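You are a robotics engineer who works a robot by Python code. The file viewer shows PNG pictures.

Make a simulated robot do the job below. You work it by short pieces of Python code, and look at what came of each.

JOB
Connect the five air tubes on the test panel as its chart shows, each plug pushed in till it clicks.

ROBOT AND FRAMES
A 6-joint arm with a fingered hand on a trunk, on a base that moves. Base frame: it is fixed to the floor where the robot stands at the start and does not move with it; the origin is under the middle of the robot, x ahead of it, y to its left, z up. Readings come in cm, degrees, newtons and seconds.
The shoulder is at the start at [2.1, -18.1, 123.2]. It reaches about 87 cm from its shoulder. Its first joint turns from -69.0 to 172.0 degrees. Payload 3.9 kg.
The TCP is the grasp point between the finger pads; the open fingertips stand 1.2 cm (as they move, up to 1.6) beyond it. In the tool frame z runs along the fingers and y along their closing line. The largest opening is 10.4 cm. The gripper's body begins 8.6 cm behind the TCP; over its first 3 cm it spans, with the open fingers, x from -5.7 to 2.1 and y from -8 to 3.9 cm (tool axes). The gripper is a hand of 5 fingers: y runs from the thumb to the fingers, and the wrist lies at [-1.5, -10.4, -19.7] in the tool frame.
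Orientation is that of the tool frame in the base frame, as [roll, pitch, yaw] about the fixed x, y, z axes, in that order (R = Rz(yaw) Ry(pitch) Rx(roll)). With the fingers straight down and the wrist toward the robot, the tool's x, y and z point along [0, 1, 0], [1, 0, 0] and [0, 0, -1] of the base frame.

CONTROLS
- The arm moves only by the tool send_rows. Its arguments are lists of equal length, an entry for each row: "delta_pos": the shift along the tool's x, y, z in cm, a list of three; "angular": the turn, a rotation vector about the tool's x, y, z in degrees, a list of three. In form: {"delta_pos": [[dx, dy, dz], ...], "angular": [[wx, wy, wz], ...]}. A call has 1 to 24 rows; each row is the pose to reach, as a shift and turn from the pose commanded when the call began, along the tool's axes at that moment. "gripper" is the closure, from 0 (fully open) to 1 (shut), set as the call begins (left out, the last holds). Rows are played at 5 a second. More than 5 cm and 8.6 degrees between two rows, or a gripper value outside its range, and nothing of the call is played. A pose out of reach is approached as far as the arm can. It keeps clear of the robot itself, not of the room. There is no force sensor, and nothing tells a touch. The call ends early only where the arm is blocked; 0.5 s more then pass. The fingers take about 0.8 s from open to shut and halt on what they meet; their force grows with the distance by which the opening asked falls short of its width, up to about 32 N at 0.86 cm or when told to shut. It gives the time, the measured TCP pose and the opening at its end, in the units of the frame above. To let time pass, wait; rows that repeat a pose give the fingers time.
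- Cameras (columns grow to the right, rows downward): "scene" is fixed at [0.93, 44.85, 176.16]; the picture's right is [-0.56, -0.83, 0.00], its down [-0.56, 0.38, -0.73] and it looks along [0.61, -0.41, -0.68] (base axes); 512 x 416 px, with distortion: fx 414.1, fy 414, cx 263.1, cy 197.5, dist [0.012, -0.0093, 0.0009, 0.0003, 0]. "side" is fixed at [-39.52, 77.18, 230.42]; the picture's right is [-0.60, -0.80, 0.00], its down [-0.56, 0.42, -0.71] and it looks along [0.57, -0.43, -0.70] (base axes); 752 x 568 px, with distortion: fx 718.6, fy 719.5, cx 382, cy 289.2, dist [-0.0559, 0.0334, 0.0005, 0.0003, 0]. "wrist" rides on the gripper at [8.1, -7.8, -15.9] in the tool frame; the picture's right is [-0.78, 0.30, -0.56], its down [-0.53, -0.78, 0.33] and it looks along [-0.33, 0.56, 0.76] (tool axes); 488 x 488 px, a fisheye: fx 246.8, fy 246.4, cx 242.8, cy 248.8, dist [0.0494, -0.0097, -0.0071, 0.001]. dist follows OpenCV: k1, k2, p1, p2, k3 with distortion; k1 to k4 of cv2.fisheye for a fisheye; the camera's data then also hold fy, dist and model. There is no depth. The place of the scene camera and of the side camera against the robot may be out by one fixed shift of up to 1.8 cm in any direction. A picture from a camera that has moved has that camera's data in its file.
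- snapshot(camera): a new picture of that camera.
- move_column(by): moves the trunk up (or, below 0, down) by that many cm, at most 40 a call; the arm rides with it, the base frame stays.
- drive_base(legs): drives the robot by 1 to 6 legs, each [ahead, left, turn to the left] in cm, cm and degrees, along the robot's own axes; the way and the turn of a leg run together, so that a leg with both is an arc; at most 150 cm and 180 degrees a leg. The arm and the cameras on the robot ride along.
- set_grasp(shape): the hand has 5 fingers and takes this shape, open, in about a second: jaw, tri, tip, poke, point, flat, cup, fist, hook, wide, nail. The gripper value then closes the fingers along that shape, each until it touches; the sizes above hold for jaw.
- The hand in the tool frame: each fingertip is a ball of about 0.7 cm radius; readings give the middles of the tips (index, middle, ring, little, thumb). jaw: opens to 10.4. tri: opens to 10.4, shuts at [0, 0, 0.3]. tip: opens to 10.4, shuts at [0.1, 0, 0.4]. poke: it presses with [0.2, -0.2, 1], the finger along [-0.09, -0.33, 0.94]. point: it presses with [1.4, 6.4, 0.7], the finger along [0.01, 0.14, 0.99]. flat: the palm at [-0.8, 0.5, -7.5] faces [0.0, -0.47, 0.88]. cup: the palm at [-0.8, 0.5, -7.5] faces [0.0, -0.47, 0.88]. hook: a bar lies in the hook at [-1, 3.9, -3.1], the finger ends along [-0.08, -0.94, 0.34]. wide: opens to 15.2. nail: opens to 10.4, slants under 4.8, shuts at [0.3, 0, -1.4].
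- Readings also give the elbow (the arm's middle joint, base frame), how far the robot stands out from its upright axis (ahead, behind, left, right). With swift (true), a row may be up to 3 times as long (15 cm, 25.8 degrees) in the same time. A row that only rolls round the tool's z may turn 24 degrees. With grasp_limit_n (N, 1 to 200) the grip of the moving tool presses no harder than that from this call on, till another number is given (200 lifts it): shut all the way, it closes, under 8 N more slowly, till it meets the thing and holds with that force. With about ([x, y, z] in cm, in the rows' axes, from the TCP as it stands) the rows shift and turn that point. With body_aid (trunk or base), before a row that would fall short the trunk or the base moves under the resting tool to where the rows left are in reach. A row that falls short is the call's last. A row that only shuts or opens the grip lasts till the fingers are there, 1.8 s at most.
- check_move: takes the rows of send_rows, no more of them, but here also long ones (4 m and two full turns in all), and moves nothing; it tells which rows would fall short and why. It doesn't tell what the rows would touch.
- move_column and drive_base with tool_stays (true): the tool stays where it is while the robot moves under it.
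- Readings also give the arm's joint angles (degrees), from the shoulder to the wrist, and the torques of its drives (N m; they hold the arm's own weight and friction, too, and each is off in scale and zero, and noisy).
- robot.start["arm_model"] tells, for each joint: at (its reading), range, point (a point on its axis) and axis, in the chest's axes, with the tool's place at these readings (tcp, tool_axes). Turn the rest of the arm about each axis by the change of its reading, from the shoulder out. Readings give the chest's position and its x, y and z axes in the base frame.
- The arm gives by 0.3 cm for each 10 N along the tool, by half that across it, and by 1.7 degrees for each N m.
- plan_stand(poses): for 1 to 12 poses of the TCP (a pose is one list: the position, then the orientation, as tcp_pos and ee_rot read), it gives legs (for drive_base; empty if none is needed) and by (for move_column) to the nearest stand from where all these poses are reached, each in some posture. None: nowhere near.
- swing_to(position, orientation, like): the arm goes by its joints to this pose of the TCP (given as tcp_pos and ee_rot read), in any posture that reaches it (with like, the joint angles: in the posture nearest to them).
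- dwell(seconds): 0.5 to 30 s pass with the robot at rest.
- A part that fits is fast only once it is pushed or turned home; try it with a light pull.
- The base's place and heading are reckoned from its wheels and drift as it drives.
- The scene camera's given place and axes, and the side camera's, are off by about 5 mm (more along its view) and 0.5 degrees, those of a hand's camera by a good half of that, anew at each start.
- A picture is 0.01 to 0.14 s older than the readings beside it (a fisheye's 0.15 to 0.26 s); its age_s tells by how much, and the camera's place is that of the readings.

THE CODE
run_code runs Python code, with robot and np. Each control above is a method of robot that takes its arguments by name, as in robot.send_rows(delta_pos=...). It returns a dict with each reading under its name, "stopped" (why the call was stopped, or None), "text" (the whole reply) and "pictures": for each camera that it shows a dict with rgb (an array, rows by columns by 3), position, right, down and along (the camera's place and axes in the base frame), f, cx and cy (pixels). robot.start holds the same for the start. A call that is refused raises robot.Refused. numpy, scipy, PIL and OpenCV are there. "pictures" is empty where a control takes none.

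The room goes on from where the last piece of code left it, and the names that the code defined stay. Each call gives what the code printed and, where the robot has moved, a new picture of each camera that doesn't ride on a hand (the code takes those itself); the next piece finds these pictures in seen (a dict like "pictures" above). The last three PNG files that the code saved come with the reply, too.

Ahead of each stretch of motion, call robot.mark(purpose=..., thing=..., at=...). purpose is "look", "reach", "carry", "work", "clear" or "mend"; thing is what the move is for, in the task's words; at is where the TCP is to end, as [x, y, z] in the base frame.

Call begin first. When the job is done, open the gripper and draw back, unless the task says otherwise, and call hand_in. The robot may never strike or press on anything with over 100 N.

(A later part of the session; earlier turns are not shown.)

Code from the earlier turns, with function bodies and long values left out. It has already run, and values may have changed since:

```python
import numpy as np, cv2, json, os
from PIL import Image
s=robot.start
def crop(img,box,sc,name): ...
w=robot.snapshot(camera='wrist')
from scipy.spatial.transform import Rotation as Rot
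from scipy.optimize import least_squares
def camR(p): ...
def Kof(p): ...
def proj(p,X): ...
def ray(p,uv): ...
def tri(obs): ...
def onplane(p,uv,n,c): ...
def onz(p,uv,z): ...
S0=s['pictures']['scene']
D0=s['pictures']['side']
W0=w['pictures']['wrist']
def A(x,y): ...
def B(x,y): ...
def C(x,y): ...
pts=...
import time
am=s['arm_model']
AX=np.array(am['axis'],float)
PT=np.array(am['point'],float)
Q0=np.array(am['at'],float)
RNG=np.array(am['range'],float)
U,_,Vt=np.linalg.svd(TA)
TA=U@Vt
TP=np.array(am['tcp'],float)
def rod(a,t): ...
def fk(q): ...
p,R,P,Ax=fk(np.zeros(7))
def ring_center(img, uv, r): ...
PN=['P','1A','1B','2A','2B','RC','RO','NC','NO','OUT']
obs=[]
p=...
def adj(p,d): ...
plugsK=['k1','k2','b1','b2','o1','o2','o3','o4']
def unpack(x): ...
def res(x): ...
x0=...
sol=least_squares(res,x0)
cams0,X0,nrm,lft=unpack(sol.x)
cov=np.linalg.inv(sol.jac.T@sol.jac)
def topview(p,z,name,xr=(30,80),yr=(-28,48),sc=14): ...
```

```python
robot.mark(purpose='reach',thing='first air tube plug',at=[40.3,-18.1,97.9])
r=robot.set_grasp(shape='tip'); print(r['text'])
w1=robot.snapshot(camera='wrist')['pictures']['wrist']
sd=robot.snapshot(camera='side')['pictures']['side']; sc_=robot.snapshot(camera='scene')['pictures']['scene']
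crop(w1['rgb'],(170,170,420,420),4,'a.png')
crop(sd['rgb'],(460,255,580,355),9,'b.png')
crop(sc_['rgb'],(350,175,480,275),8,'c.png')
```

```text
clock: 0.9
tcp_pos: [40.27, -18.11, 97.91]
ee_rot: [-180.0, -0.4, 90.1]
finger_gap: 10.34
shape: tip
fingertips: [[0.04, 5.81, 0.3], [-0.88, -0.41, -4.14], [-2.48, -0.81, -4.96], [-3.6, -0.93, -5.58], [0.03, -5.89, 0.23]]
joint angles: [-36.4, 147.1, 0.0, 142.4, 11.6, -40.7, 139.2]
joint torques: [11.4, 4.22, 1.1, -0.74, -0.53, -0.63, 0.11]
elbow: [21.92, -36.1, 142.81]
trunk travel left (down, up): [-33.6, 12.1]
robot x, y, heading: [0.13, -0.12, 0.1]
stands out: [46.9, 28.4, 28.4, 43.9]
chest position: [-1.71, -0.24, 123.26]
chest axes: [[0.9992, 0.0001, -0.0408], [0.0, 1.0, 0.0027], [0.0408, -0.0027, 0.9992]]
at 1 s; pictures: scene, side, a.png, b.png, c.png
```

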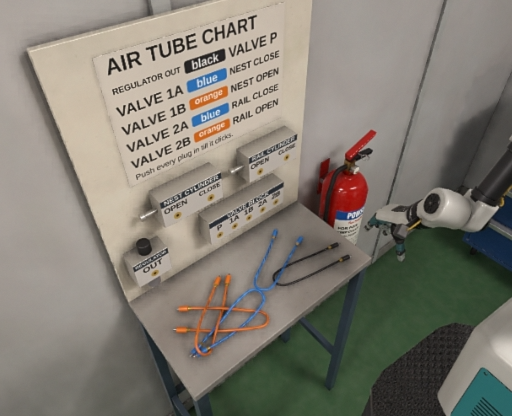

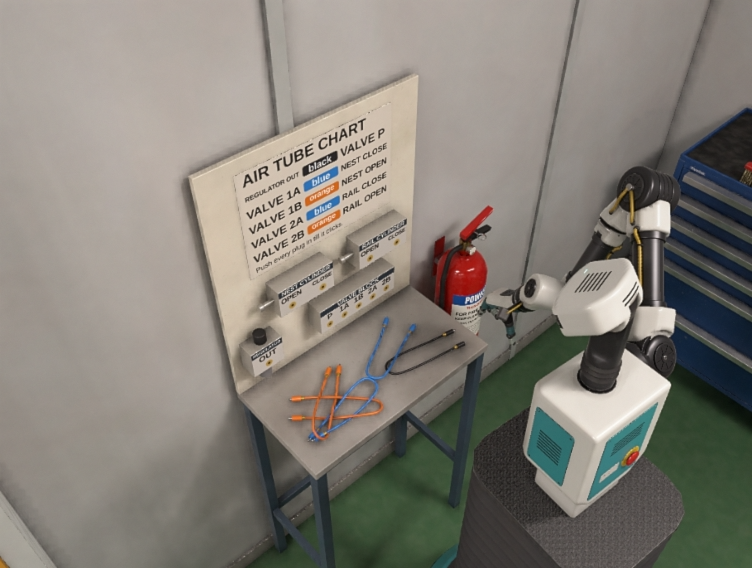

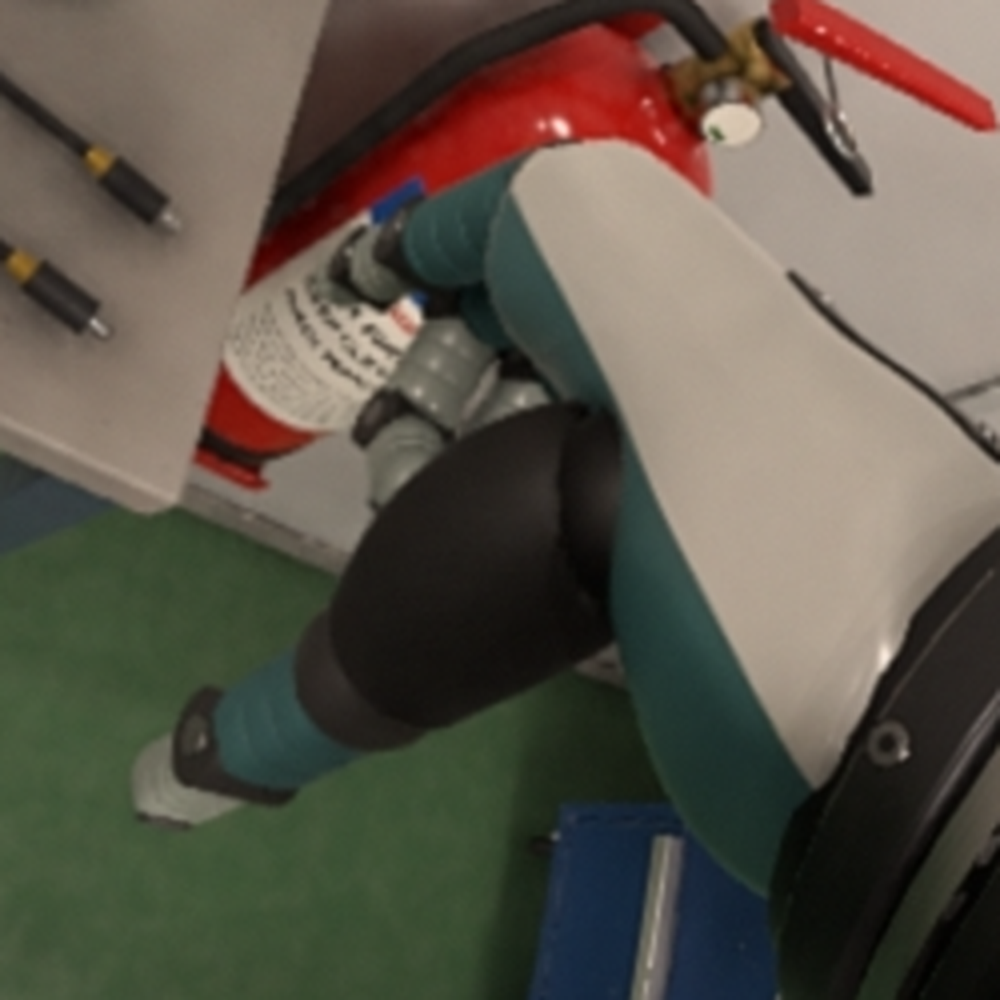

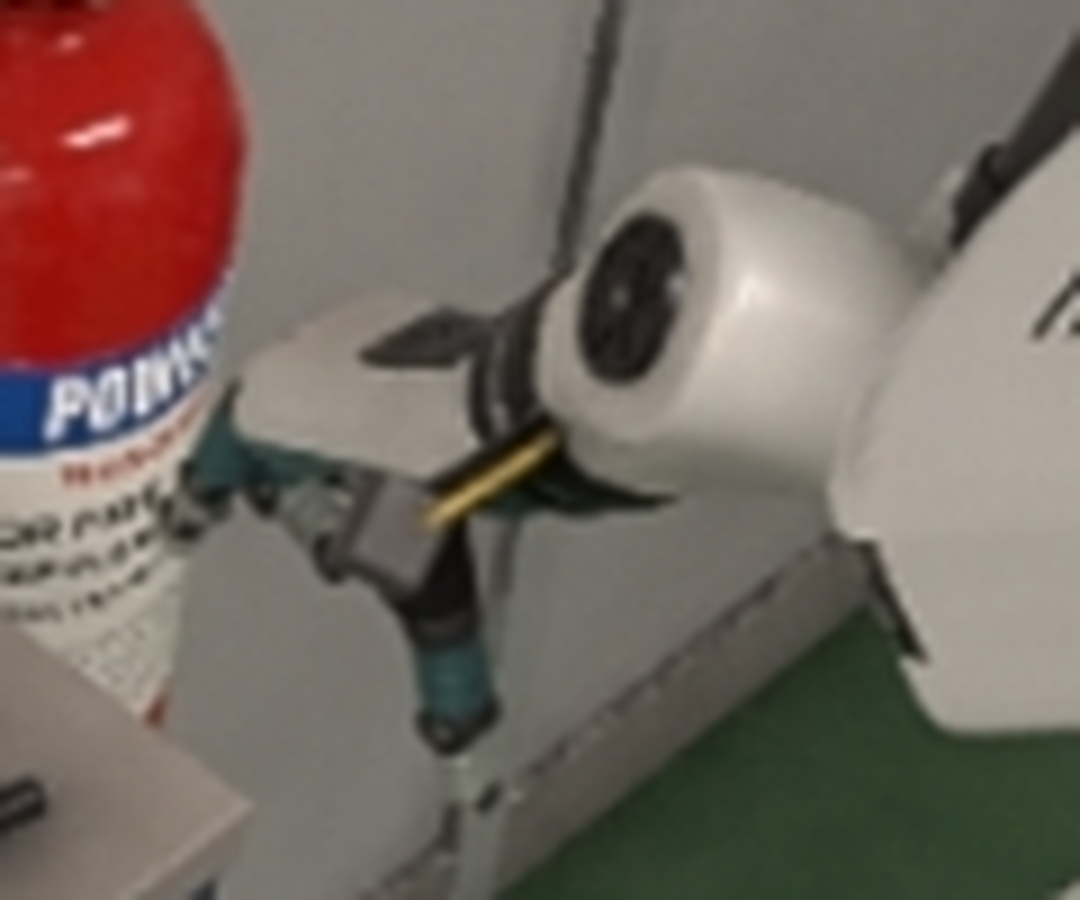

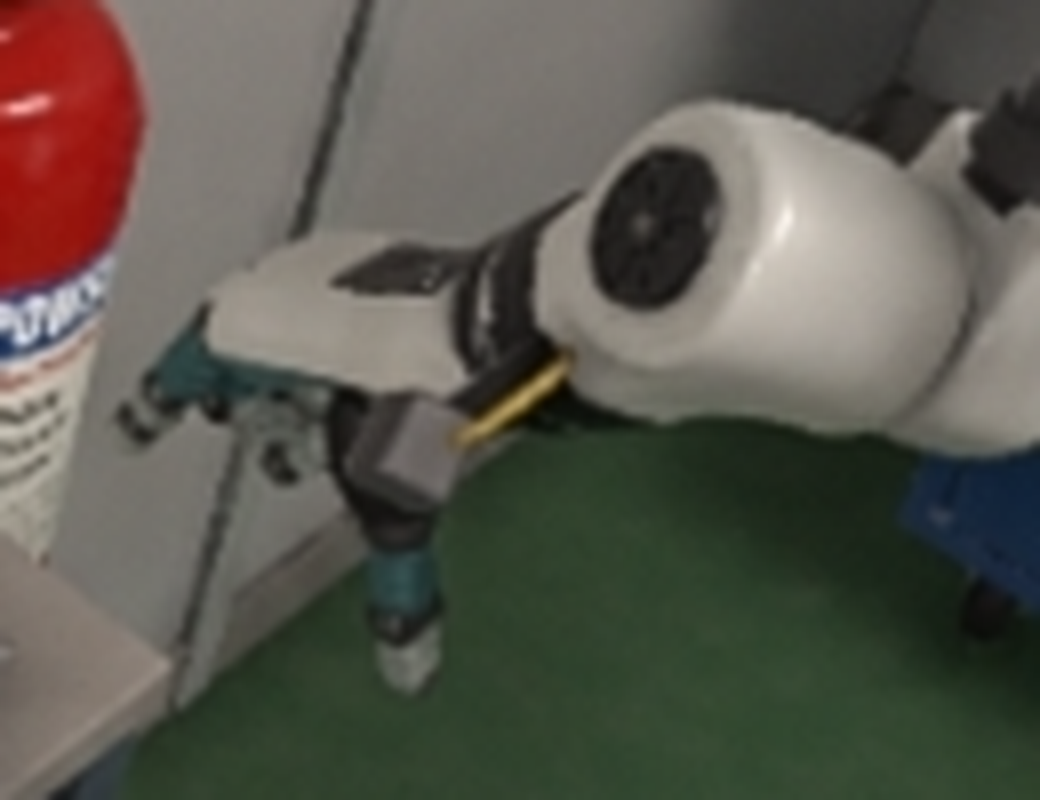

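```python
JI=[0,1,3,4,5,6]
def brod(a,t):
    K=np.array([[0,-a[2],a[1]],[a[2],0,-a[0]],[-a[1],a[0],0]]); return np.eye(3)+np.sin(t)[:,None,None]*K+(1-np.cos(t))[:,None,None]*(K@K)
def bfk(q):
    N=len(q); R=np.tile(np.eye(3),(N,1,1)); t=np.zeros((N,3)); P=np.zeros((N,7,3)); Ax=np.zeros((N,7,3))
    for i in range(7):
        P[:,i]=R@PT[i]+t; Ax[:,i]=R@AX[i]
        if i==2: continue
        r=brod(AX[i],np.radians(q[:,i]-Q0[i])); t=np.einsum('nij,nj->ni',R,PT[i]-r@PT[i])+t; R=R@r
    return R@TP+t,R@TA,P,Ax
def bik(pos,Rt,q,it=25,clip=True):
    q=q.copy()
    for k in range(it):
        p,R,P,Ax=bfk(q)
        e=np.c_[pos-p,20*Rot.from_matrix(Rt@R.transpose(0,2,1)).as_rotvec()]
        J=np.concatenate([np.cross(Ax[:,JI],p[:,None]-P[:,JI]),20*Ax[:,JI]],2).transpose(0,2,1)
        lam=(4 if k<it-8 else .2)
        dq=np.linalg.solve(J.transpose(0,2,1)@J+lam*np.eye(6),(J.transpose(0,2,1)@e[...,None]))[...,0]
        dq/=np.maximum(1,np.abs(dq).max(1)/.6)[:,None]
        q[:,JI]+=np.degrees(dq)
        for j in (4,6): q[:,j]=(q[:,j]+180)%360-180
        if clip:
            for j in (0,1,3,5): q[:,j]=np.clip(q[:,j],RNG[j,0]-1,RNG[j,1]+1)
    p,R,P,Ax=bfk(q)
    e=np.c_[pos-p,20*Rot.from_matrix(Rt@R.transpose(0,2,1)).as_rotvec()]
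    return q,np.linalg.norm(e,axis=1),P,Ax
Zv=np.array([0,0,1.])
def toolR(p,phi,roll=0):
    # plug direction p (world); in the tool frame the plug points along (cos phi,0,sin phi); roll about p
    p=np.array(p,float); p/=np.linalg.norm(p); up=Zv-p*(p@Zv); up/=np.linalg.norm(up); f=np.radians(phi)
    sg=1 if phi<90 else -1
    x=np.cos(f)*p+sg*np.sin(f)*up; z=np.sin(f)*p-sg*np.cos(f)*up
    return rod(p,np.radians(roll))@np.c_[x,np.cross(z,x),z]
def dirv(a): return np.array([np.cos(np.radians(a)),np.sin(np.radians(a)),0])
O=X0['P'].copy(); ZT=sol.x[26]
def pf(X): X=np.asarray(X)-np.array([O[0],O[1],0]); return np.stack([X@nrm,X@lft,X[...,2]],-1)
def wf(a,b,z): return np.array([O[0],O[1],0])+a*nrm+b*lft+z*Zv
BOX={'table':([-25.8,-33,80],[4.7,26,ZT]),'panel':([4.7,-33,0],[20,26,152]),'wall':([8,-300,0],[30,300,300]),'valve':([0,-21.7,94.6],[5,2.5,102.7]),'reg':([0,15,94.6],[5,23,102.7]),'knob':([.5,17,90],[4.5,21,106.5]),
'nest':([0,-1.3,108.5],[5,13,116.7]),'rail':([0,-25.3,108.5],[5,-11.1,116.7]),'rod1':([1.7,13,111.5],[3.2,18,113.5]),'rod2':([1.7,-11,111.5],[3.2,-6,113.5]),'ext':([-12,-54,40],[8,-38,100])}
def boxd(Xp,lo,hi):
    d=np.maximum(np.array(lo)-Xp,Xp-np.array(hi)); return np.linalg.norm(np.maximum(d,0),axis=-1)+np.minimum(d.max(-1),0)
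def envd(X):
    Xp=pf(X); return np.min([boxd(Xp,*b) for b in BOX.values()],0)
HS=np.array([[8.5,-8.6,-17,2.8],[4,-8.5,-17,1.5],[-1.5,-7.1,-15.3,4.3],[-1.5,-4.5,-12,3.8],[-3.3,-1,-10.3,2.5],[0,-1,-10.3,2.4],[0.8,2,-8,1.5],[-1.7,2,-8,1.7],[-4.5,1,-8.5,1.4],
 [-4.6,1,-5.3,.9],[-2.8,1.3,-4.3,.9],[-1,1.5,-3.6,.9],[.6,3.3,-4,1.1],[0,-3.5,-6.5,1.9],[0,-3,-3,1.1]])
def handpts(pos,R): return pos[:,None]+np.einsum('nij,kj->nki',R,HS[:,:3]),HS[:,3]
def armpts(P,Ax):
    L=[];r=[]
    for t in (.35,.65): L.append(P[:,1]*(1-t)+P[:,3]*t); r.append(5.5)
    L+= [P[:,3],P[:,3]+3*Ax[:,3],P[:,3]-3*Ax[:,3]]; r+=[6.5,6,6]
    W=P[:,4]+Ax[:,4]*20.6
    for t in (0,.35,.7,1): L.append(P[:,4]*(1-t)+W*t); r.append(4.7)
    L+=[P[:,5],P[:,5]+Ax[:,5]*1.5,(W+P[:,5])/2]; r+=[4.8,4.6,4.8]
    return np.stack(L,1),np.array(r)
CH0=np.array([-1.7,-.23,123.26]); CA0=np.array(s['chest axes']).T
def chest(st):
    x,y,h,dz=st; Rz=rod(Zv,np.radians(h)); return Rz@(CH0+[0,0,dz])+[x,y,0],Rz@CA0
SEEDS=np.array([[a,b,0,c,d,e,f] for (a,b,c) in((20,20,70),(20,120,90)) for (d,e,f) in((0,50,0),(0,-50,0),(120,50,-120),(-120,50,120),(120,-50,-120),(-120,-50,120))],float)
def solve_all(st,poses,seeds=SEEDS):
    c,Rc=chest(st); pos=np.array([p for p,R in poses]); Rs=np.array([R for p,R in poses]); n=len(poses); m=len(seeds)
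    pl=np.repeat((pos-c)@Rc,m,0); Rl=np.repeat(Rc.T@Rs,m,0)
    q,e,P,Ax=bik(pl,Rl,np.tile(seeds,(n,1)),it=22)
    ap,ar=armpts(P,Ax); cl=(envd(ap@Rc.T+c)-ar).min(1)
    body=(boxd(ap[:,2:],[-14,-13,-60],[12,13,5])-ar[2:]).min(1)
    mar=np.minimum(q-RNG[:,0],RNG[:,1]-q)[:,JI].min(1)
    return q.reshape(n,m,7),(e<.1).reshape(n,m),cl.reshape(n,m),body.reshape(n,m),mar.reshape(n,m)
PL0={'k1':(X0['k1'],-94),'k2':(X0['k2'],-94),'b1':(X0['b1'],-46),'b2':(X0['b2'],-63),'o1':(X0['o1'],-52),'o2':(X0['o2'],-40),'o3':(X0['o3'],58),'o4':(X0['o4'],50),'b3':(np.array([46.5,33,86.5]),105),'b4':(np.array([45.7,32,86.5]),85)}
for k,(X,a) in PL0.items():
    t=k
    for phi in (20,30,38,130,135):
        hp,hr=handpts(X[None],toolR(dirv(a),phi)[None]); t+=f'  {phi}:{(envd(hp)-hr).min():.1f}'
    print(t)
for k in ('1B','OUT','NC'):
  for phi in (20,30,38,130,135,140):
    print(k,phi,[round((envd(handpts((X0[k]-1.5*nrm)[None],toolR(nrm,phi,ro)[None])[0])-HS[:,3]).min(),1) for ro in (-90,-60,-30,0,30,60,90)])
t0=time.time(); solve_all((8,25,20,5),[(X,toolR(dirv(a),135)) for X,a in PL0.values()]*5); print(time.time()-t0)
```

```text
k1  20:2.4  30:2.0  38:1.1  130:1.5  135:1.7
k2  20:2.4  30:2.0  38:1.1  130:1.5  135:1.7
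b1  20:-4.5  30:-2.6  38:-1.8  130:1.1  135:0.7
b2  20:-0.2  30:0.1  38:0.1  130:1.5  135:1.7
o1  20:-2.0  30:-0.8  38:-0.1  130:1.5  135:1.7
o2  20:0.3  30:0.3  38:1.1  130:1.5  135:1.7
o3  20:2.4  30:2.0  38:1.1  130:1.5  135:1.7
o4  20:2.4  30:2.0  38:1.1  130:1.5  135:1.7
b3  20:2.4  30:2.0  38:1.1  130:1.5  135:1.7
b4  20:2.4  30:2.0  38:1.1  130:1.5  135:1.7
1B 20 [np.float64(-0.1), np.float64(1.2), np.float64(-3.5), np.float64(-3.1), np.float64(-1.7), np.float64(-3.5), np.float64(1.2)]
1B 30 [np.float64(-0.1), np.float64(1.9), np.float64(-0.2), np.float64(-0.2), np.float64(0.1), np.float64(-0.2), np.float64(1.9)]
1B 38 [np.float64(-0.1), np.float64(2.2), np.float64(2.2), np.float64(2.2), np.float64(2.2), np.float64(2.2), np.float64(2.2)]
1B 130 [np.float64(1.7), np.float64(1.7), np.float64(1.7), np.float64(2.0), np.float64(1.9), np.float64(1.7), np.float64(-0.1)]
1B 135 [np.float64(1.1), np.float64(1.1), np.float64(1.1), np.float64(1.6), np.float64(1.3), np.float64(1.1), np.float64(-0.1)]
1B 140 [np.float64(0.5), np.float64(0.5), np.float64(0.5), np.float64(1.1), np.float64(0.8), np.float64(0.5), np.float64(-0.1)]
OUT 20 [np.float64(1.2), np.float64(1.2), np.float64(1.2), np.float64(1.2), np.float64(1.2), np.float64(-3.5), np.float64(0.0)]
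OUT 30 [np.float64(1.9), np.float64(1.9), np.float64(1.9), np.float64(1.9), np.float64(1.9), np.float64(-0.2), np.float64(1.1)]
OUT 38 [np.float64(1.5), np.float64(2.2), np.float64(2.2), np.float64(2.2), np.float64(2.2), np.float64(2.2), np.float64(2.2)]
OUT 130 [np.float64(2.2), np.float64(2.2), np.float64(1.7), np.float64(2.0), np.float64(1.9), np.float64(2.1), np.float64(-0.2)]
OUT 135 [np.float64(1.8), np.float64(1.8), np.float64(1.1), np.float64(1.5), np.float64(1.3), np.float64(1.7), np.float64(-0.2)]
OUT 140 [np.float64(1.5), np.float64(1.4), np.float64(0.5), np.float64(1.0), np.float64(0.8), np.float64(1.2), np.float64(-0.2)]
NC 20 [np.float64(-3.0), np.float64(1.2), np.float64(1.2), np.float64(1.2), np.float64(1.2), np.float64(1.2), np.float64(0.2)]
NC 30 [np.float64(-0.2), np.float64(1.9), np.float64(1.9), np.float64(1.9), np.float64(1.9), np.float64(1.9), np.float64(1.2)]
NC 38 [np.float64(2.3), np.float64(2.2), np.float64(2.2), np.float64(2.2), np.float64(2.2), np.float64(2.2), np.float64(2.2)]
NC 130 [np.float64(1.7), np.float64(1.7), np.float64(1.7), np.float64(2.0), np.float64(1.9), np.float64(2.2), np.float64(2.7)]
NC 135 [np.float64(1.1), np.float64(1.1), np.float64(1.1), np.float64(1.6), np.float64(1.3), np.float64(1.9), np.float64(2.5)]
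NC 140 [np.float64(0.5), np.float64(0.5), np.float64(0.5), np.float64(1.1), np.float64(0.8), np.float64(1.5), np.float64(2.2)]
0.2965676784515381
at 1 s; pictures: none, as the robot has not moved
```

```python
poses=[];lab=[]
for k,(X,a) in PL0.items():
    for phi in ((133,) if a<0 else (36,133)): poses.append((X,toolR(dirv(a),phi))); lab.append((k,phi,0))
for k in ('OUT','NO','P','1B','2B','RC'):
    for phi,ros in ((36,(0,40)),(133,(-30,0,30))):
        for ro in ros: poses.append((X0[k]-1.5*nrm,toolR(nrm,phi,ro))); lab.append((k,phi,ro))
def score(st):
    q,ok,cl,bd,mar=solve_all(st,poses)
    sc=np.where(ok,np.minimum(np.minimum(cl*4,bd*3+3),mar),-50).max(1)
    d={}
    for l,v in zip(lab,sc): d[l[:2]]=max(d.get(l[:2],-99),v)
    return d
out=[]; t0=time.time()
for bn in (-58.5,-66):
  for bl in (0,15,30):
    for h in (5,30,55,80):
      for dz in (-8,8):
        b=wf(bn,bl,0); d=score((b[0],b[1],h,dz)); out.append((sum(min(v,10)>4 for v in d.values()),bn,bl,h,dz,d))
print(time.time()-t0)
out.sort(key=lambda o:-o[0])
for o in out[:16]: print(o[:5],[f'{k[0]}/{k[1]}' for k,v in o[5].items() if v<=4])
```

```text
13.433331727981567
(np.int64(23), -66, 30, 5, -8) ['o4/36', 'b3/133', 'b4/133']
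(np.int64(22), -66, 30, 30, 8) ['k2/133', 'o4/36', 'b3/133', 'RC/36']
(np.int64(19), -58.5, 15, 30, 8) ['o2/133', 'o3/36', 'o4/36', 'b3/133', 'b4/36', 'RC/36', 'RC/133']
(np.int64(19), -58.5, 30, 5, 8) ['o1/133', 'o3/36', 'o4/36', 'b3/36', 'b3/133', 'b4/133', 'OUT/36']
(np.int64(19), -66, 0, 30, 8) ['o1/133', 'o2/133', 'o3/36', 'o4/36', 'b3/36', 'b3/133', 'b4/36']
(np.int64(19), -66, 15, 30, 8) ['o1/133', 'o2/133', 'o3/36', 'o4/36', 'b3/133', 'b4/36', 'RC/133']
(np.int64(19), -66, 30, 5, 8) ['o1/133', 'o3/36', 'o3/133', 'o4/36', 'b3/36', 'b3/133', 'b4/133']
(np.int64(18), -66, 0, 30, -8) ['o2/133', 'o3/133', 'o4/36', 'b3/36', 'b3/133', 'b4/36', 'b4/133', 'NO/36']
(np.int64(18), -66, 0, 55, 8) ['o3/36', 'o3/133', 'b4/36', '1B/133', '2B/36', '2B/133', 'RC/36', 'RC/133']
(np.int64(17), -58.5, 30, 5, -8) ['k2/133', 'o1/133', 'o3/36', 'o3/133', 'o4/36', 'b3/133', 'b4/133', 'OUT/36', 'NO/36']
(np.int64(17), -66, 15, 5, -8) ['o2/133', 'o3/36', 'o4/36', 'b3/36', 'b3/133', 'b4/36', 'b4/133', 'OUT/36', 'NO/36']
(np.int64(15), -58.5, 0, 55, 8) ['o1/133', 'o2/133', 'o3/133', 'o4/36', 'b3/36', 'b4/36', '1B/133', '2B/36', '2B/133', 'RC/36', 'RC/133']
(np.int64(15), -66, 15, 5, 8) ['k2/133', 'o1/133', 'o2/133', 'o3/36', 'o3/133', 'o4/36', 'b3/36', 'b3/133', 'b4/36', 'OUT/36', 'NO/36']
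(np.int64(15), -66, 15, 30, -8) ['k1/133', 'k2/133', 'b2/133', 'o1/133', 'o3/36', 'o3/133', 'o4/36', 'b3/133', 'NO/36', '2B/133', 'RC/133']
(np.int64(14), -66, 15, 55, 8) ['k1/133', 'k2/133', 'b1/133', 'b2/133', 'NO/133', 'P/133', '1B/36', '1B/133', '2B/36', '2B/133', 'RC/36', 'RC/133']
(np.int64(13), -58.5, 0, 30, 8) ['o1/133', 'o2/133', 'o3/36', 'o3/133', 'o4/36', 'o4/133', 'b3/36', 'b3/133', 'b4/36', 'OUT/133', 'NO/36', 'P/36', 'RC/133']
at 1 s; pictures: none, as the robot has not moved
```

```python
def score2(st,seeds=SEEDS[:6]):
    q,ok,cl,bd,mar=solve_all(st,poses,seeds)
    base=np.where(ok,np.minimum(np.minimum(np.minimum(cl*4,bd*3+3),mar),np.abs(q[...,5])-8),-50)
    R_={}
    for br in (1,-1):
        sc=np.where(np.sign(q[...,5])==br,base,-50).max(1); d={}
        for l,v in zip(lab,sc): d[l[:2]]=max(d.get(l[:2],-99),v)
        R_[br]=d
    return R_
out=[]; t0=time.time()
for bn in (-60,-66,-72):
  for bl in (22,30,38):
    for h in (-5,10,25,40):
      for dz in (-10,0,9):
        b=wf(bn,bl,0)
        for br,d in score2((b[0],b[1],h,dz)).items(): out.append((sum(np.clip(v,0,10)/10 for v in d.values()),bn,bl,h,dz,br,d))
print(time.time()-t0)
out.sort(key=lambda o:-o[0])
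for o in out[:22]: print(round(o[0],1),o[1:6],[f'{k[0]}/{k[1]}' for k,v in o[6].items() if v<=4])
```

```text
17.692870616912842
22.7 (-66, 38, 25, 9, -1) ['o3/133', 'b3/133', 'b4/133']
22.0 (-72, 30, 25, 9, -1) ['o3/133', 'o4/36', 'b3/133', 'b4/133']
21.8 (-66, 30, 25, 9, -1) ['o4/36', 'b3/133', 'b4/133', 'RC/36']
21.5 (-72, 30, 25, 0, -1) ['k2/133', 'o4/36', 'b3/133', 'b4/133']
21.2 (-60, 38, 10, 9, -1) ['o3/36', 'o3/133', 'o4/36', 'b3/133', 'b4/133']
21.2 (-72, 22, 40, 9, -1) ['b3/133', 'RC/36', 'RC/133']
21.2 (-66, 38, 10, 0, -1) ['o4/36', 'b3/133', 'b4/133', 'RC/133']
21.0 (-72, 22, 25, 0, -1) ['o4/36', 'b3/133', 'b4/36', 'b4/133']
20.9 (-72, 22, 25, -10, -1) ['k2/133', 'o3/133', 'b3/133', 'b4/36', 'b4/133']
20.8 (-60, 38, 10, 0, -1) ['k2/133', 'o4/36', 'b3/133', 'b4/133']
20.8 (-72, 30, 10, -10, -1) ['o3/133', 'b3/133', 'b4/133', 'RC/133']
20.5 (-66, 30, 10, -10, -1) ['o3/133', 'o4/36', 'b3/133', 'b4/36', 'b4/133']
20.3 (-72, 22, 25, 9, -1) ['o3/36', 'o3/133', 'o4/36', 'b3/133', 'b4/36', 'b4/133']
20.1 (-72, 22, 10, -10, -1) ['o4/36', 'b3/133', 'b4/36', 'b4/133']
20.1 (-72, 38, 10, 0, -1) ['o3/133', 'o4/36', 'b3/133', 'b4/133', '2B/133', 'RC/133']
20.0 (-72, 30, 10, 0, -1) ['o3/133', 'o4/36', 'b3/133', 'b4/36', 'b4/133', 'RC/133']
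19.7 (-66, 38, 10, -10, -1) ['k2/133', 'o3/133', 'o4/36', 'b3/133', 'b4/133', 'RC/133']
19.7 (-72, 38, 25, 9, -1) ['b1/133', 'o3/133', 'b3/133', 'b4/133', '2B/133', 'RC/133']
19.7 (-72, 38, 10, -10, -1) ['o3/133', 'b3/133', 'b4/133', '2B/133', 'RC/36', 'RC/133']
19.7 (-66, 22, 25, 9, -1) ['o1/133', 'o3/36', 'o4/36', 'b3/133', 'b4/36', 'b4/133']
19.5 (-72, 22, 10, 9, -1) ['o3/133', 'o4/36', 'b3/36', 'b3/133', 'b4/36', 'b4/133']
19.5 (-60, 30, 25, 9, -1) ['o4/36', 'b3/133', 'RC/36', 'RC/133']
at 1 s; pictures: none, as the robot has not moved
```

```python
for uv in ((590,282),(555,297),(625,260),(635,290),(560,335),(597,340),(597,380)): print(uv,onplane(cams0['D'],uv,[0,1,0],0))
TG=np.array([wf(a,b,ZT) for a in(-20,-10,0) for b in(-28,-15,0,12,22)]+[X0[k] for k in PN])
def occl(st):
    c,Rc=chest(st); sp=[(c+Rc@[3,0,27],13),(c+Rc@[0,-8,-4],13),(c+Rc@[0,8,-4],13),(c+Rc@[0,-19,0],8)]
    res=[]
    for cam in (S0,D0):
        d=TG-cam['position']; d/=np.linalg.norm(d,axis=1)[:,None]; bl=np.zeros(len(TG),bool)
        for cc,r in sp:
            v=cc-cam['position']; t=d@v; bl|=(np.linalg.norm(v-t[:,None]*d,axis=1)<r)&(t>0)
        res.append(int(bl.sum()))
    return res
def score3(st):
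    q,ok,cl,bd,mar=solve_all(st,poses)
    base=np.where(ok,np.minimum(np.minimum(np.minimum(cl*4,bd*3+3),mar),np.abs(q[...,5])-8),-50)
    R_={}
    for br in (1,-1):
      for up in (0,1):
        sc=np.where((np.sign(q[...,5])==br)&((q[...,1]>(75 if up else -99))&(q[...,1]<(200 if up else 90))),base,-50).max(1); d={}
        for l,v in zip(lab,sc): d[l[:2]]=max(d.get(l[:2],-99),v)
        R_[(br,up)]=d
    return R_
out=[]; t0=time.time()
for bn in (-58.5,-65,-72):
  for bl in (-10,0,10,20,28):
    for h in (20,35,50,65,80,100):
      for dz in (-15,-3,9):
        b=wf(bn,bl,0); st=(b[0],b[1],h,dz)
        for br,d in score3(st).items(): out.append((sum(np.clip(v,0,10)/10 for v in d.values()),bn,bl,h,dz,br,d,occl(st)))
print(time.time()-t0)
out.sort(key=lambda o:-o[0])
for o in out[:16]: print(round(o[0],1),o[1:6],o[7],[f'{k[0]}/{k[1]}' for k,v in o[6].items() if v<=4])
print()
for o in [o for o in out if o[5][1]==1][:10]: print(round(o[0],1),o[1:6],o[7],[f'{k[0]}/{k[1]}' for k,v in o[6].items() if v<=4])
```

```text
(590, 282) [  6.66   0.   149.77]
(555, 297) [ 12.55   0.   141.49]
(625, 260) [  1.9    0.   158.13]
(635, 290) [ -1.25   0.   154.25]
(560, 335) [  9.57   0.   134.16]
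(597, 340) [  2.26   0.   139.49]
(597, 380) [ -0.15   0.   131.02]
67.8130156993866
22.5 (-72, 28, 20, -3, (-1, 0)) [0, 0] ['o4/36', 'b3/133', 'b4/133']
21.6 (-72, 28, 35, 9, (-1, 0)) [0, 4] ['o3/133', 'b3/133', 'RC/36', 'RC/133']
21.5 (-72, 20, 20, -15, (-1, 0)) [0, 0] ['o3/133', 'o4/36', 'b3/133', 'b4/133']
21.3 (-72, 20, 35, 9, (-1, 0)) [0, 1] ['o4/36', 'b3/133', 'RC/36', 'RC/133']
21.2 (-72, 28, 20, 9, (-1, 0)) [0, 4] ['o3/133', 'o4/36', 'b3/133', 'b4/133']
21.0 (-72, 28, 20, -15, (-1, 0)) [0, 0] ['k2/133', 'o3/133', 'b3/133', 'b4/133', 'RC/133']
20.7 (-72, 0, 35, 9, (-1, 0)) [0, 0] ['o2/133', 'o3/133', 'b3/36', 'b3/133', 'b4/36']
20.5 (-72, 20, 20, -3, (-1, 0)) [0, 0] ['o4/36', 'b3/36', 'b3/133', 'b4/36', 'b4/133']
20.0 (-72, -10, 50, 9, (-1, 0)) [0, 0] ['b3/36', 'b3/133', 'b4/36', 'RC/36', 'RC/133']
20.0 (-65, 28, 20, 9, (-1, 0)) [24, 8] ['o1/133', 'o3/36', 'o4/36', 'b3/133', 'b4/36', 'b4/133']
19.8 (-72, 0, 35, -3, (-1, 0)) [0, 0] ['o3/133', 'o4/36', 'b3/36', 'b3/133', 'b4/36', 'RC/36']
19.2 (-65, 28, 20, -3, (-1, 0)) [1, 4] ['k2/133', 'o3/36', 'o3/133', 'o4/36', 'b3/133', 'b4/133']
19.2 (-72, 10, 20, 9, (-1, 0)) [0, 0] ['o2/133', 'o3/133', 'o4/36', 'b3/36', 'b3/133', 'b4/36']
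19.1 (-72, 20, 20, 9, (-1, 0)) [0, 1] ['o2/133', 'o3/133', 'o4/36', 'b3/36', 'b3/133', 'b4/36', 'b4/133']
18.6 (-72, 10, 35, 9, (-1, 0)) [0, 0] ['o3/36', 'o4/36', 'b3/36', 'b3/133', 'b4/36', 'RC/133']
18.5 (-72, 10, 20, -3, (-1, 0)) [0, 0] ['o3/36', 'o3/133', 'o4/36', 'b3/36', 'b3/133', 'b4/36', 'b4/133', 'OUT/36']

12.5 (-65, 28, 20, -15, (1, 1)) [0, 0] ['k1/133', 'k2/133', 'b2/133', 'o1/133', 'o2/133', 'o3/36', 'o3/133', 'o4/36', 'b3/36', 'b3/133', 'b4/36', 'OUT/36', 'NO/36']
11.5 (-72, 28, 35, -15, (1, 1)) [0, 0] ['k1/133', 'k2/133', 'b1/133', 'b2/133', 'o1/133', 'o2/133', 'o3/133', 'o4/36', 'o4/133', 'b3/36', 'b4/36', 'b4/133', '1B/133', '2B/36']
11.0 (-72, 28, 35, -3, (1, 1)) [0, 0] ['k1/133', 'k2/133', 'b1/133', 'b2/133', 'o1/133', 'o2/133', 'o3/36', 'o3/133', 'o4/36', 'o4/133', 'b3/133', 'b4/133', '1B/133', '2B/36', '2B/133']
10.9 (-72, 20, 35, -15, (1, 1)) [0, 0] ['k1/133', 'k2/133', 'b1/133', 'b2/133', 'o1/133', 'o2/133', 'o3/36', 'o3/133', 'o4/36', 'o4/133', 'b3/36', 'b4/36', 'OUT/36', 'NO/36', '2B/133']
10.5 (-72, 20, 20, -15, (1, 1)) [0, 0] ['o1/133', 'o2/133', 'o3/36', 'o3/133', 'o4/36', 'o4/133', 'b3/36', 'b3/133', 'b4/36', 'b4/133', 'OUT/36', 'OUT/133', 'NO/36', 'NO/133', 'P/36']
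10.4 (-65, 28, 20, -15, (-1, 1)) [0, 0] ['k1/133', 'k2/133', 'b1/133', 'b2/133', 'o2/133', 'o3/133', 'o4/36', 'o4/133', 'b3/36', 'b3/133', 'b4/36', 'b4/133', 'OUT/36', 'OUT/133', 'NO/36']
10.4 (-65, 28, 20, -3, (1, 1)) [1, 4] ['k2/133', 'b1/133', 'o1/133', 'o2/133', 'o3/36', 'o3/133', 'o4/36', 'o4/133', 'b3/36', 'b3/133', 'b4/36', 'b4/133', 'OUT/36', 'OUT/133', 'NO/36']
10.2 (-72, 28, 20, -15, (1, 1)) [0, 0] ['k2/133', 'b1/133', 'o1/133', 'o2/133', 'o3/36', 'o3/133', 'o4/36', 'o4/133', 'b3/36', 'b3/133', 'b4/36', 'b4/133', 'OUT/36', 'OUT/133', 'NO/36', 'RC/133']
10.1 (-65, 20, 20, -3, (1, 1)) [1, 3] ['b1/133', 'b2/133', 'o1/133', 'o2/133', 'o3/36', 'o3/133', 'o4/36', 'o4/133', 'b3/36', 'b3/133', 'b4/36', 'b4/133', 'OUT/36', 'OUT/133', 'NO/36', 'P/36']
10.1 (-72, 10, 35, -15, (1, 1)) [0, 0] ['k1/133', 'k2/133', 'b2/133', 'o1/133', 'o2/133', 'o3/36', 'o3/133', 'o4/36', 'o4/133', 'b3/36', 'b3/133', 'b4/36', 'b4/133', 'OUT/36', 'OUT/133', 'NO/36']
at 1 s; pictures: none, as the robot has not moved
```

```python
SEEDN=np.array([[20,20,0,70,0,-50,0],[20,20,0,70,120,-50,-120],[20,20,0,70,-120,-50,120]],float)
poses=[];lab=[]
for k,(X,a) in PL0.items():
    for phi in ((133,) if a<0 else (36,133)): poses.append((X,toolR(dirv(a),phi))); lab.append((k,phi if a<0 else 0,0))
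for k in ('OUT','NO','P','1B','2B','RC'):
    for phi,ros in ((36,(0,40)),(133,(-30,0,30))):
        for ro in ros:
            for d in (1.5,7): poses.append((X0[k]-d*nrm,toolR(nrm,phi,ro))); lab.append((k,(phi,d),ro))
for a_ in (-20,-12,-5):
    for b_ in (-25,-12,0,12,20):
        for an in range(-135,181,45):
            for phi in (36,133):
                X=wf(a_,b_,86.5); R=toolR(dirv(an+6),phi)
                if (envd(handpts(X[None],R[None])[0])-HS[:,3]).min()>.5: poses.append((X,R)); lab.append(('g',(a_,b_,an),phi))
def score4(st):
    q,ok,cl,bd,mar=solve_all(st,poses,SEEDN)
    sc=np.where(ok&(q[...,5]<0)&(q[...,1]<90),np.minimum(np.minimum(np.minimum(cl*4,bd*3+3),mar),np.abs(q[...,5])-8),-50).max(1); d={}
    for l,v in zip(lab,sc): d[l[:2]]=max(d.get(l[:2],-99),v)
    return d
out=[]; t0=time.time()
for bn in (-69,-73,-77):
  for bl in (20,26,32):
    for h in (18,25,32):
      for dz in (0,7):
        b=wf(bn,bl,0); st=(b[0],b[1],h,dz); d=score4(st)
        out.append((sum(np.clip(v,0,10)/10 for k,v in d.items() if k[0]!='g'),sum(v>4 for k,v in d.items() if k[0]=='g'),bn,bl,h,dz,d,occl(st)))
print(time.time()-t0)
out.sort(key=lambda o:-o[0]-o[1]/10)
for o in out[:14]: print(round(o[0],1),o[1:6],o[7],[f'{k[0]}/{k[1]}' for k,v in o[6].items() if v<=4 and k[0]!='g'])
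d=out[0][6]
for an in range(-135,181,45): print(an,' | '.join(' '.join('%3d'%d.get(('g',(a_,b_,an)),-99) for b_ in (20,12,0,-12,-25)) for a_ in (-20,-12,-5)))
```

```text
16.699846744537354
34.0 (np.int64(78), -77, 26, 25, 0) [0, 0] []
33.8 (np.int64(77), -73, 26, 25, 7) [0, 2] []
34.0 (np.int64(75), -73, 32, 25, 7) [0, 3] []
33.8 (np.int64(76), -73, 26, 25, 0) [0, 0] []
33.6 (np.int64(75), -69, 32, 18, 0) [0, 2] []
34.0 (np.int64(69), -77, 26, 25, 7) [0, 0] []
33.5 (np.int64(74), -69, 32, 18, 7) [4, 7] []
33.0 (np.int64(77), -73, 32, 18, 0) [0, 0] ['RC/(133, 1.5)']
33.0 (np.int64(75), -73, 26, 18, 0) [0, 0] ['b4/0']
33.0 (np.int64(75), -77, 20, 25, 0) [0, 0] ['b4/0']
32.8 (np.int64(75), -69, 32, 25, 7) [4, 7] ['RC/(36, 7)']
33.0 (np.int64(73), -77, 20, 32, 7) [0, 0] ['RC/(133, 7)']
33.0 (np.int64(73), -77, 26, 32, 7) [0, 0] ['RC/(36, 7)']
32.8 (np.int64(75), -77, 20, 32, 0) [0, 0] ['RC/(133, 7)']
-135   7   8  11  17  21 | -50 -50   9  14 -50 | -99 -99 -99 -99 -99
-90   5   0   7  28  29 |  11  19  20  22  22 |  15  22  22  23  23
-45   0   0  29   4  14 |   1   4  35  26  24 |  19  19  31  30  24
0  18  27  14  30  17 |  22  40  35  37  26 |  32  39  38  37  27
45  29  32  30   2 -50 |  23  20  35  31  18 |  20  24  32  35  29
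90  26  34  18  24  19 |  29  42  41  40 -50 |  39  41  41 -50 -99
135  28  29  24 -50 -50 |  21  21 -50 -50 -99 | -99 -99 -99 -99 -99
180 -50 -50 -50 -50 -50 | -99 -99 -99 -99 -50 | -99 -99 -99 -99 -99
at 1 s; pictures: none, as the robot has not moved
```

```python
b=wf(-74.5,26,0); ST=(b[0],b[1],25,0); print(ST)
def simjoint(qa,qb,c,Rc,n=21,verbose=True):
    q=qa+np.linspace(0,1,n)[:,None]*(qb-qa); p,R,P,Ax=bfk(q); pw=p@Rc.T+c; Rw=Rc@R
    hp,hr=handpts(pw,Rw); ap,ar=armpts(P,Ax)
    hc=(envd(hp)-hr).min(1); ac=(envd(ap@Rc.T+c)-ar).min(1); tc=envd(pw)-6
    u=pw[-1]-pw[0]; t=np.clip((pw-pw[0])@u/(u@u),0,1); dev=np.linalg.norm(pw-pw[0]-t[:,None]*u,axis=1)
    body=(boxd(np.concatenate([ap[:,2:],(hp-c)@Rc],1),[-14,-13,-60],[12,13,5])-np.r_[ar[2:],hr]).min(1)
    if verbose:
        for i in range(0,n,2): print(pw[i],round(hc[i],1),round(ac[i],1),round(dev[i],1),round(body[i],1))
    return min(hc.min(),tc.min()),ac.min(),dev.max(),pw[:,2].min(),body.min()
qs=np.array(r['joint angles'],float); c,Rc=chest(ST)
for k in ('b1','b2'):
  X,a=PL0[k]; R=toolR(dirv(a),133)
  for off in ([0,0,0],[-8,4,10],[-14,8,18],[-20,15,20]):
    q,ok,cl,bd,mar=solve_all(ST,[(X+off,R)],SEEDN)
    for i in range(3):
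        if ok[0,i]: print(k,off,q[0,i],np.round(simjoint(qs,q[0,i],c,Rc,verbose=False),1))
for k in ('2A','RC'):
  for ro in (-30,0,30):
    q,ok,cl,bd,mar=solve_all(ST,[(X0[k]-1.5*nrm,toolR(nrm,133,ro))],SEEDN); print(k,ro,q[0][ok[0]])
```

```text
(np.float64(-10.650487781477372), np.float64(32.89847693982982), 25, 0)
b1 [0, 0, 0] [ 21.35  42.47   0.    66.75  25.65 -35.61 -43.93] [-5.4  8.8 26.1 86.5 15. ]
b1 [0, 0, 0] [ 21.35  42.47   0.    66.75  25.65 -35.61 -43.93] [-5.4  8.8 26.1 86.5 15. ]
b1 [0, 0, 0] [  23.23   51.7     0.     49.51 -122.2    27.53  107.01] [-5.5  9.4 30.4 86.5 15. ]
b1 [-8, 4, 10] [ -5.4   65.63   0.   102.71  20.48 -46.06  -4.66] [ 3.1 16.3 11.9 96.5 15. ]
b1 [-8, 4, 10] [-32.78  94.55   0.    99.27   4.31 -30.11  43.94] [ 3.1 15.8  8.  96.5 15. ]
b1 [-8, 4, 10] [-32.78  94.55   0.    99.27   4.31 -30.11  43.94] [ 3.1 15.8  8.  96.5 15. ]
b2 [0, 0, 0] [  7.03  46.97   0.    77.46   4.28 -42.41  -7.04] [-5.4  6.3 23.5 86.5 15. ]
b2 [0, 0, 0] [  7.03  46.97   0.    77.46   4.28 -42.41  -7.04] [-5.4  6.3 23.5 86.5 15. ]
b2 [0, 0, 0] [  7.03  46.97   0.    77.46   4.28 -42.41  -7.04] [-5.4  6.3 23.5 86.5 15. ]
2A -30 [[  35.46   51.29    0.     71.57   56.85  -73.27 -112.67]
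 [  35.46   51.29    0.     71.57   56.85  -73.27 -112.67]
 [  39.31   56.05    0.     47.48 -112.76   67.49   44.35]]
2A 0 [[  45.24   55.48    0.     48.26   87.9   -74.37 -122.73]
 [  45.24   55.48    0.     48.26   87.9   -74.37 -122.73]]
2A 30 []
RC -30 [[  66.12   53.77    0.     51.06   49.35  -90.34 -127.43]
 [  66.12   53.77    0.     51.06   49.35  -90.34 -127.43]
 [ -48.08  117.48    0.     38.55    1.08   53.76   19.87]]
RC 0 []
RC 30 []
at 1 s; pictures: none, as the robot has not moved
```

```python
def smin(q):
    p,R,P,Ax=bfk(q); J=np.concatenate([np.cross(Ax[:,JI],p[:,None]-P[:,JI]),20*Ax[:,JI]],2)
    return np.linalg.svd(J,compute_uv=False)[:,-1]
SEEDN=np.array([[20,20,0,70,0,-50,0],[20,30,0,70,70,-60,-100],[20,20,0,70,-70,-60,100]],float)
def quality(st,poses):
    q,ok,cl,bd,mar=solve_all(st,poses,SEEDN); sm=smin(q.reshape(-1,7)).reshape(ok.shape)
    sc=np.where(ok&(q[...,5]<0)&(q[...,1]<90),np.minimum(np.minimum(np.minimum(cl*4,bd*3+3),mar),sm*4),-50)
    i=sc.argmax(1); return sc.max(1),q[np.arange(len(q)),i]
def search(poses,labs,BN=(-60,-65,-70,-75),BL=(-10,-3,4,11,18,25,32),H=(0,10,20,30,40),DZ=(0,),top=8):
    out=[]
    for bn in BN:
      for bl in BL:
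        for h in H:
          for dz in DZ:
            b=wf(bn,bl,0); st=(b[0],b[1],h,dz); sc,q=quality(st,poses); out.append((np.clip(sc,-5,15).mean(),sc.min(),bn,bl,h,dz,sc,st))
    out.sort(key=lambda o:-o[0])
    for o in out[:top]: print(round(o[0],1),round(o[1],1),o[2:6],occl(o[7]),[f'{l}:{v:.0f}' for l,v in zip(labs,o[6]) if v<8])
    return out
ps=[];ls=[]
for k in ('b1','b2','o1','o2','k1','k2'):
    X,a=PL0[k]
    for off in (0,10): ps.append((X+np.array([-.4,0,1])*off,toolR(dirv(a),133))); ls.append(f'{k}+{off}')
for k in ('2A','2B','RC','RO'):
    for ro in (-35,0):
        for d in (1.5,9): ps.append((X0[k]-d*nrm,toolR(nrm,133,ro))); ls.append(f'{k}/{ro}/{d}')
o=search(ps,ls,DZ=(-8,0,8),top=14)
```

```text
14.6 10.8 (-75, 18, 20, 0) [0, 0] []
14.3 5.4 (-75, 11, 20, 8) [0, 0] ['o1+10:8', 'o2+10:5']
14.0 5.5 (-75, 11, 20, 0) [0, 0] ['o1+10:6', 'RO/-35/9:6']
13.7 3.2 (-75, 18, 20, 8) [0, 0] ['o2+10:4', '2B/0/1.5:3']
13.4 1.1 (-75, 18, 20, -8) [0, 0] ['k2+10:8', 'RC/-35/9:8', 'RC/0/1.5:5', 'RO/-35/9:1']
13.2 -3.0 (-70, 18, 10, 8) [0, 1] ['o1+10:2', 'o2+0:3', 'o2+10:-3']
13.1 -50.0 (-75, 4, 30, 8) [0, 0] ['o2+10:4', 'RC/0/9:-50', 'RO/0/9:7']
13.0 -50.0 (-70, 25, 10, 0) [0, 2] ['o2+0:7', '2B/0/1.5:7', 'RC/0/1.5:-50']
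12.7 -50.0 (-70, 18, 10, 0) [0, 1] ['o1+0:6', 'o1+10:-50', 'o2+0:5', 'o2+10:5', 'RO/-35/9:3']
12.6 -50.0 (-75, 25, 20, 8) [0, 1] ['2A/0/1.5:-50', '2B/0/1.5:-50', 'RC/0/1.5:-50']
12.6 -50.0 (-75, 25, 20, 0) [0, 0] ['k2+10:-50', '2B/0/1.5:-50', 'RC/0/1.5:-50']
12.6 -50.0 (-70, 25, 10, -8) [0, 0] ['RC/-35/9:5', 'RC/0/1.5:-50', 'RO/-35/9:-0']
12.4 -50.0 (-75, -10, 40, 8) [0, 0] ['k2+0:6', 'k2+10:4', 'RC/0/1.5:8', 'RC/0/9:-50']
12.4 -50.0 (-75, 18, 10, 0) [0, 0] ['o1+10:3', '2B/0/1.5:-50', 'RC/0/1.5:-50']
at 1 s; pictures: none, as the robot has not moved
```

```python
b=wf(-75,18,0); ST=(b[0],b[1],20,0); print(ST); c,Rc=chest(ST)
d=score4(ST); print([f'{k[0]}/{k[1]}:{v:.0f}' for k,v in d.items() if v<=8 and k[0]!='g'])
for an in range(-135,181,45): print(an,' | '.join(' '.join('%3d'%d.get(('g',(a_,b_,an)),-99) for b_ in (20,12,0,-12,-25)) for a_ in (-20,-12,-5)))
def wcam(pos,R):
    return dict(W0,position=pos+R@CP,right=R@CR[:,0],down=R@CR[:,1],along=R@CR[:,2])
Rs0=Rot.from_euler('xyz',s['ee_rot'],degrees=True).as_matrix()
CP=Rs0.T@(W0['position']-np.array(s['tcp_pos'])); CR=Rs0.T@camR(W0); print(CP,CR.T)
for k in ('b1','b2'):
  X,a=PL0[k]
  for aa,off in ((a,[0,0,0]),(a,[-3,3,6]),(a,[-8,4,12]),(-35,[-10,6,16]),(-20,[-12,8,18])):
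    R=toolR(dirv(aa),133); sc,q=quality(ST,[(X+off,R)])
    cam=wcam(X+off,R)
    print(k,aa,off,sc,q[0],np.round(simjoint(qs,q[0],c,Rc,verbose=False),1),np.round(proj(cam,[X,X0['2A'],X0['RC'],X0['P'],X0['NC']])).tolist())
```

```text
(np.float64(-10.34085207894682), np.float64(24.88884987412205), 20, 0)
['b3/0:4', 'b4/0:-9']
-135 -50   5  10  14  20 | -50 -50 -50  20  14 | -99 -99 -99 -99 -99
-90 -50 -50  -4   6  27 |   0   5  15  18  22 | -50  10  20  22  23
-45 -50   0   2  29   8 |   0   0   9  36  25 |   6  13  17  32  30
0 -15   2  27  14  36 |   5  11  39  38  35 |  21  25  39  38  26
45  18  24  26  31 -50 |  22  20  16  36  30 |   9  17  22  33  35
90  -7  11  34  27  39 |  13  20  42  41  22 |  24  34  41  31 -99
135  23  24  24  18 -50 |  21  21  20 -50 -99 | -99 -99 -99 -99 -99
180 -50 -50 -50 -50 -50 | -99 -99 -99 -99 -50 | -99 -99 -99 -99 -99
[  8.08  -8.06 -15.94] [[-0.78  0.3  -0.56]
 [-0.54 -0.78  0.33]
 [-0.33  0.56  0.76]]
b1 -46 [0, 0, 0] [29.56] [ 30.1   26.12   0.    67.92   9.86 -41.9  -44.97] [-5.4  8.3 29.4 86.5 13.5] [[240.0, 291.0], [383.0, 268.0], [479.0, 368.0], [406.0, 81.0], [536.0, 118.0]]
b1 -46 [-3, 3, 6] [36.6] [ 26.43  26.28   0.    85.52   7.19 -55.83 -40.14] [-1.1 12.1 22.8 92.5 12.8] [[190.0, 297.0], [303.0, 282.0], [413.0, 373.0], [325.0, 119.0], [476.0, 136.0]]
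b1 -46 [-8, 4, 12] [32.97] [ 21.72  30.25   0.   103.87   8.66 -69.54 -35.1 ] [ 3.3 16.6 15.4 98.2 13.8] [[168.0, 281.0], [253.0, 269.0], [355.0, 351.0], [266.0, 141.0], [401.0, 145.0]]
b1 -35 [-10, 6, 16] [25.18] [ 19.82  38.47   0.   113.37  23.09 -72.39 -38.  ] [ 5.  20.6 10.7 98.2 15. ] [[147.0, 299.0], [222.0, 291.0], [316.0, 373.0], [238.0, 180.0], [354.0, 183.0]]
b1 -20 [-12, 8, 18] [17.73] [ 14.12  53.3    0.   119.11  43.41 -63.61 -40.67] [ 7.  24.2  6.8 98.2 15. ] [[131.0, 327.0], [203.0, 325.0], [290.0, 410.0], [227.0, 224.0], [328.0, 230.0]]
b2 -63 [0, 0, 0] [26.88] [ 19.6   28.09   0.    78.96  -8.06 -50.61 -17.99] [-5.4  6.7 25.7 86.5 12.5] [[240.0, 291.0], [385.0, 191.0], [475.0, 287.0], [402.0, 26.0], [530.0, 68.0]]
b2 -63 [-3, 3, 6] [36.73] [ 17.5   28.29   0.    95.1   -7.22 -64.91 -19.08] [ 0.6 11.9 20.1 92.5 12.3] [[194.0, 286.0], [316.0, 204.0], [416.0, 287.0], [328.0, 59.0], [471.0, 77.0]]
b2 -63 [-8, 4, 12] [27.01] [ 13.5   33.03   0.   112.48  -3.66 -79.07 -17.21] [ 6.6 18.1 14.4 98.2 14.5] [[172.0, 261.0], [271.0, 196.0], [365.0, 267.0], [274.0, 78.0], [401.0, 79.0]]
b2 -35 [-10, 6, 16] [-50.] [-29.   102.     0.   125.67  21.53 -27.06  23.46] [ 6.4 23.4  1.2 98.2 15. ] [[147.0, 299.0], [241.0, 259.0], [322.0, 329.0], [255.0, 165.0], [349.0, 167.0]]
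b2 -20 [-12, 8, 18] [-50.] [ 14.65  55.63   0.   137.25  71.77 -70.34 -53.59] [ 7.7 27.9 10.6 98.2 15. ] [[131.0, 327.0], [224.0, 299.0], [299.0, 370.0], [243.0, 215.0], [328.0, 220.0]]
at 1 s; pictures: none, as the robot has not moved
```

```python
LOG=[]   # wrist pictures with the readings beside them
last=r
def pose_of(r): return np.array(r['tcp_pos'],float),Rot.from_euler('xyz',r['ee_rot'],degrees=True).as_matrix()
epoch=0
def snapW(tag=''):
    p=robot.snapshot(camera='wrist')['pictures']['wrist']; e=dict(p,tag=tag,tcp=pose_of(last)[0],R=pose_of(last)[1],tips=np.array(last['fingertips']),epoch=epoch,i=len(LOG)); LOG.append(e); return e
LOG.append(dict(W0,tag='start',tcp=pose_of(s)[0],R=pose_of(s)[1],tips=np.array(s['fingertips']),epoch=0,i=0))
e=snapW('start2')
for e in LOG: print(e['R'].T@(e['position']-e['tcp']), Rot.from_matrix(e['R'].T@camR(e)).as_rotvec(degrees=True), proj(cams0['S'],e['position']),proj(cams0['D'],e['position']))
robot.mark(purpose='reach',thing='plug of the first blue air tube',at=[56,2.6,101.5])
last=robot.drive_base(legs=[[-6.0,26.6,20]]); print(last['text']); epoch=1
e=snapW('afterdrive'); Image.fromarray(e['rgb']).resize((976,976),Image.LANCZOS).save('a.png')
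print(e['R'].T@(e['position']-e['tcp']), Rot.from_matrix(e['R'].T@camR(e)).as_rotvec(degrees=True))
```

```text
[  8.08  -8.06 -15.94] [-38.64  38.49 143.51] [[398.59 231.07]] [[501.09 314.34]]
[  8.12  -8.04 -15.93] [-38.72  38.4  143.63] [[398.89 231.04]] [[501.35 314.31]]
clock: 3.1
tcp_pos: [33.43, 21.92, 97.9]
ee_rot: [-179.8, -0.6, 110.3]
finger_gap: 10.4
shape: tip
fingertips: [[0.03, 5.79, 0.28], [-0.92, -0.37, -4.65], [-2.53, -0.71, -5.53], [-3.57, -0.75, -6.23], [0.01, -6.01, 0.17]]
joint angles: [-36.4, 146.8, 0.0, 142.2, 11.6, -40.6, 138.9]
joint torques: [12.07, 4.51, 0.81, -0.13, -0.61, -0.47, 0.09]
elbow: [21.95, -1.59, 142.93]
trunk travel left (down, up): [-33.6, 12.1]
robot x, y, heading: [-10.48, 25.57, 20.1]
stands out: [47.0, 31.6, 29.0, 44.3]
chest position: [-12.13, 24.04, 123.13]
chest axes: [[0.9377, 0.3449, -0.041], [-0.345, 0.9386, 0.0047], [0.0401, 0.0098, 0.9991]]
[  8.17  -7.89 -15.89] [-38.48  38.71 143.64]
at 3 s; pictures: scene, side, a.png
```

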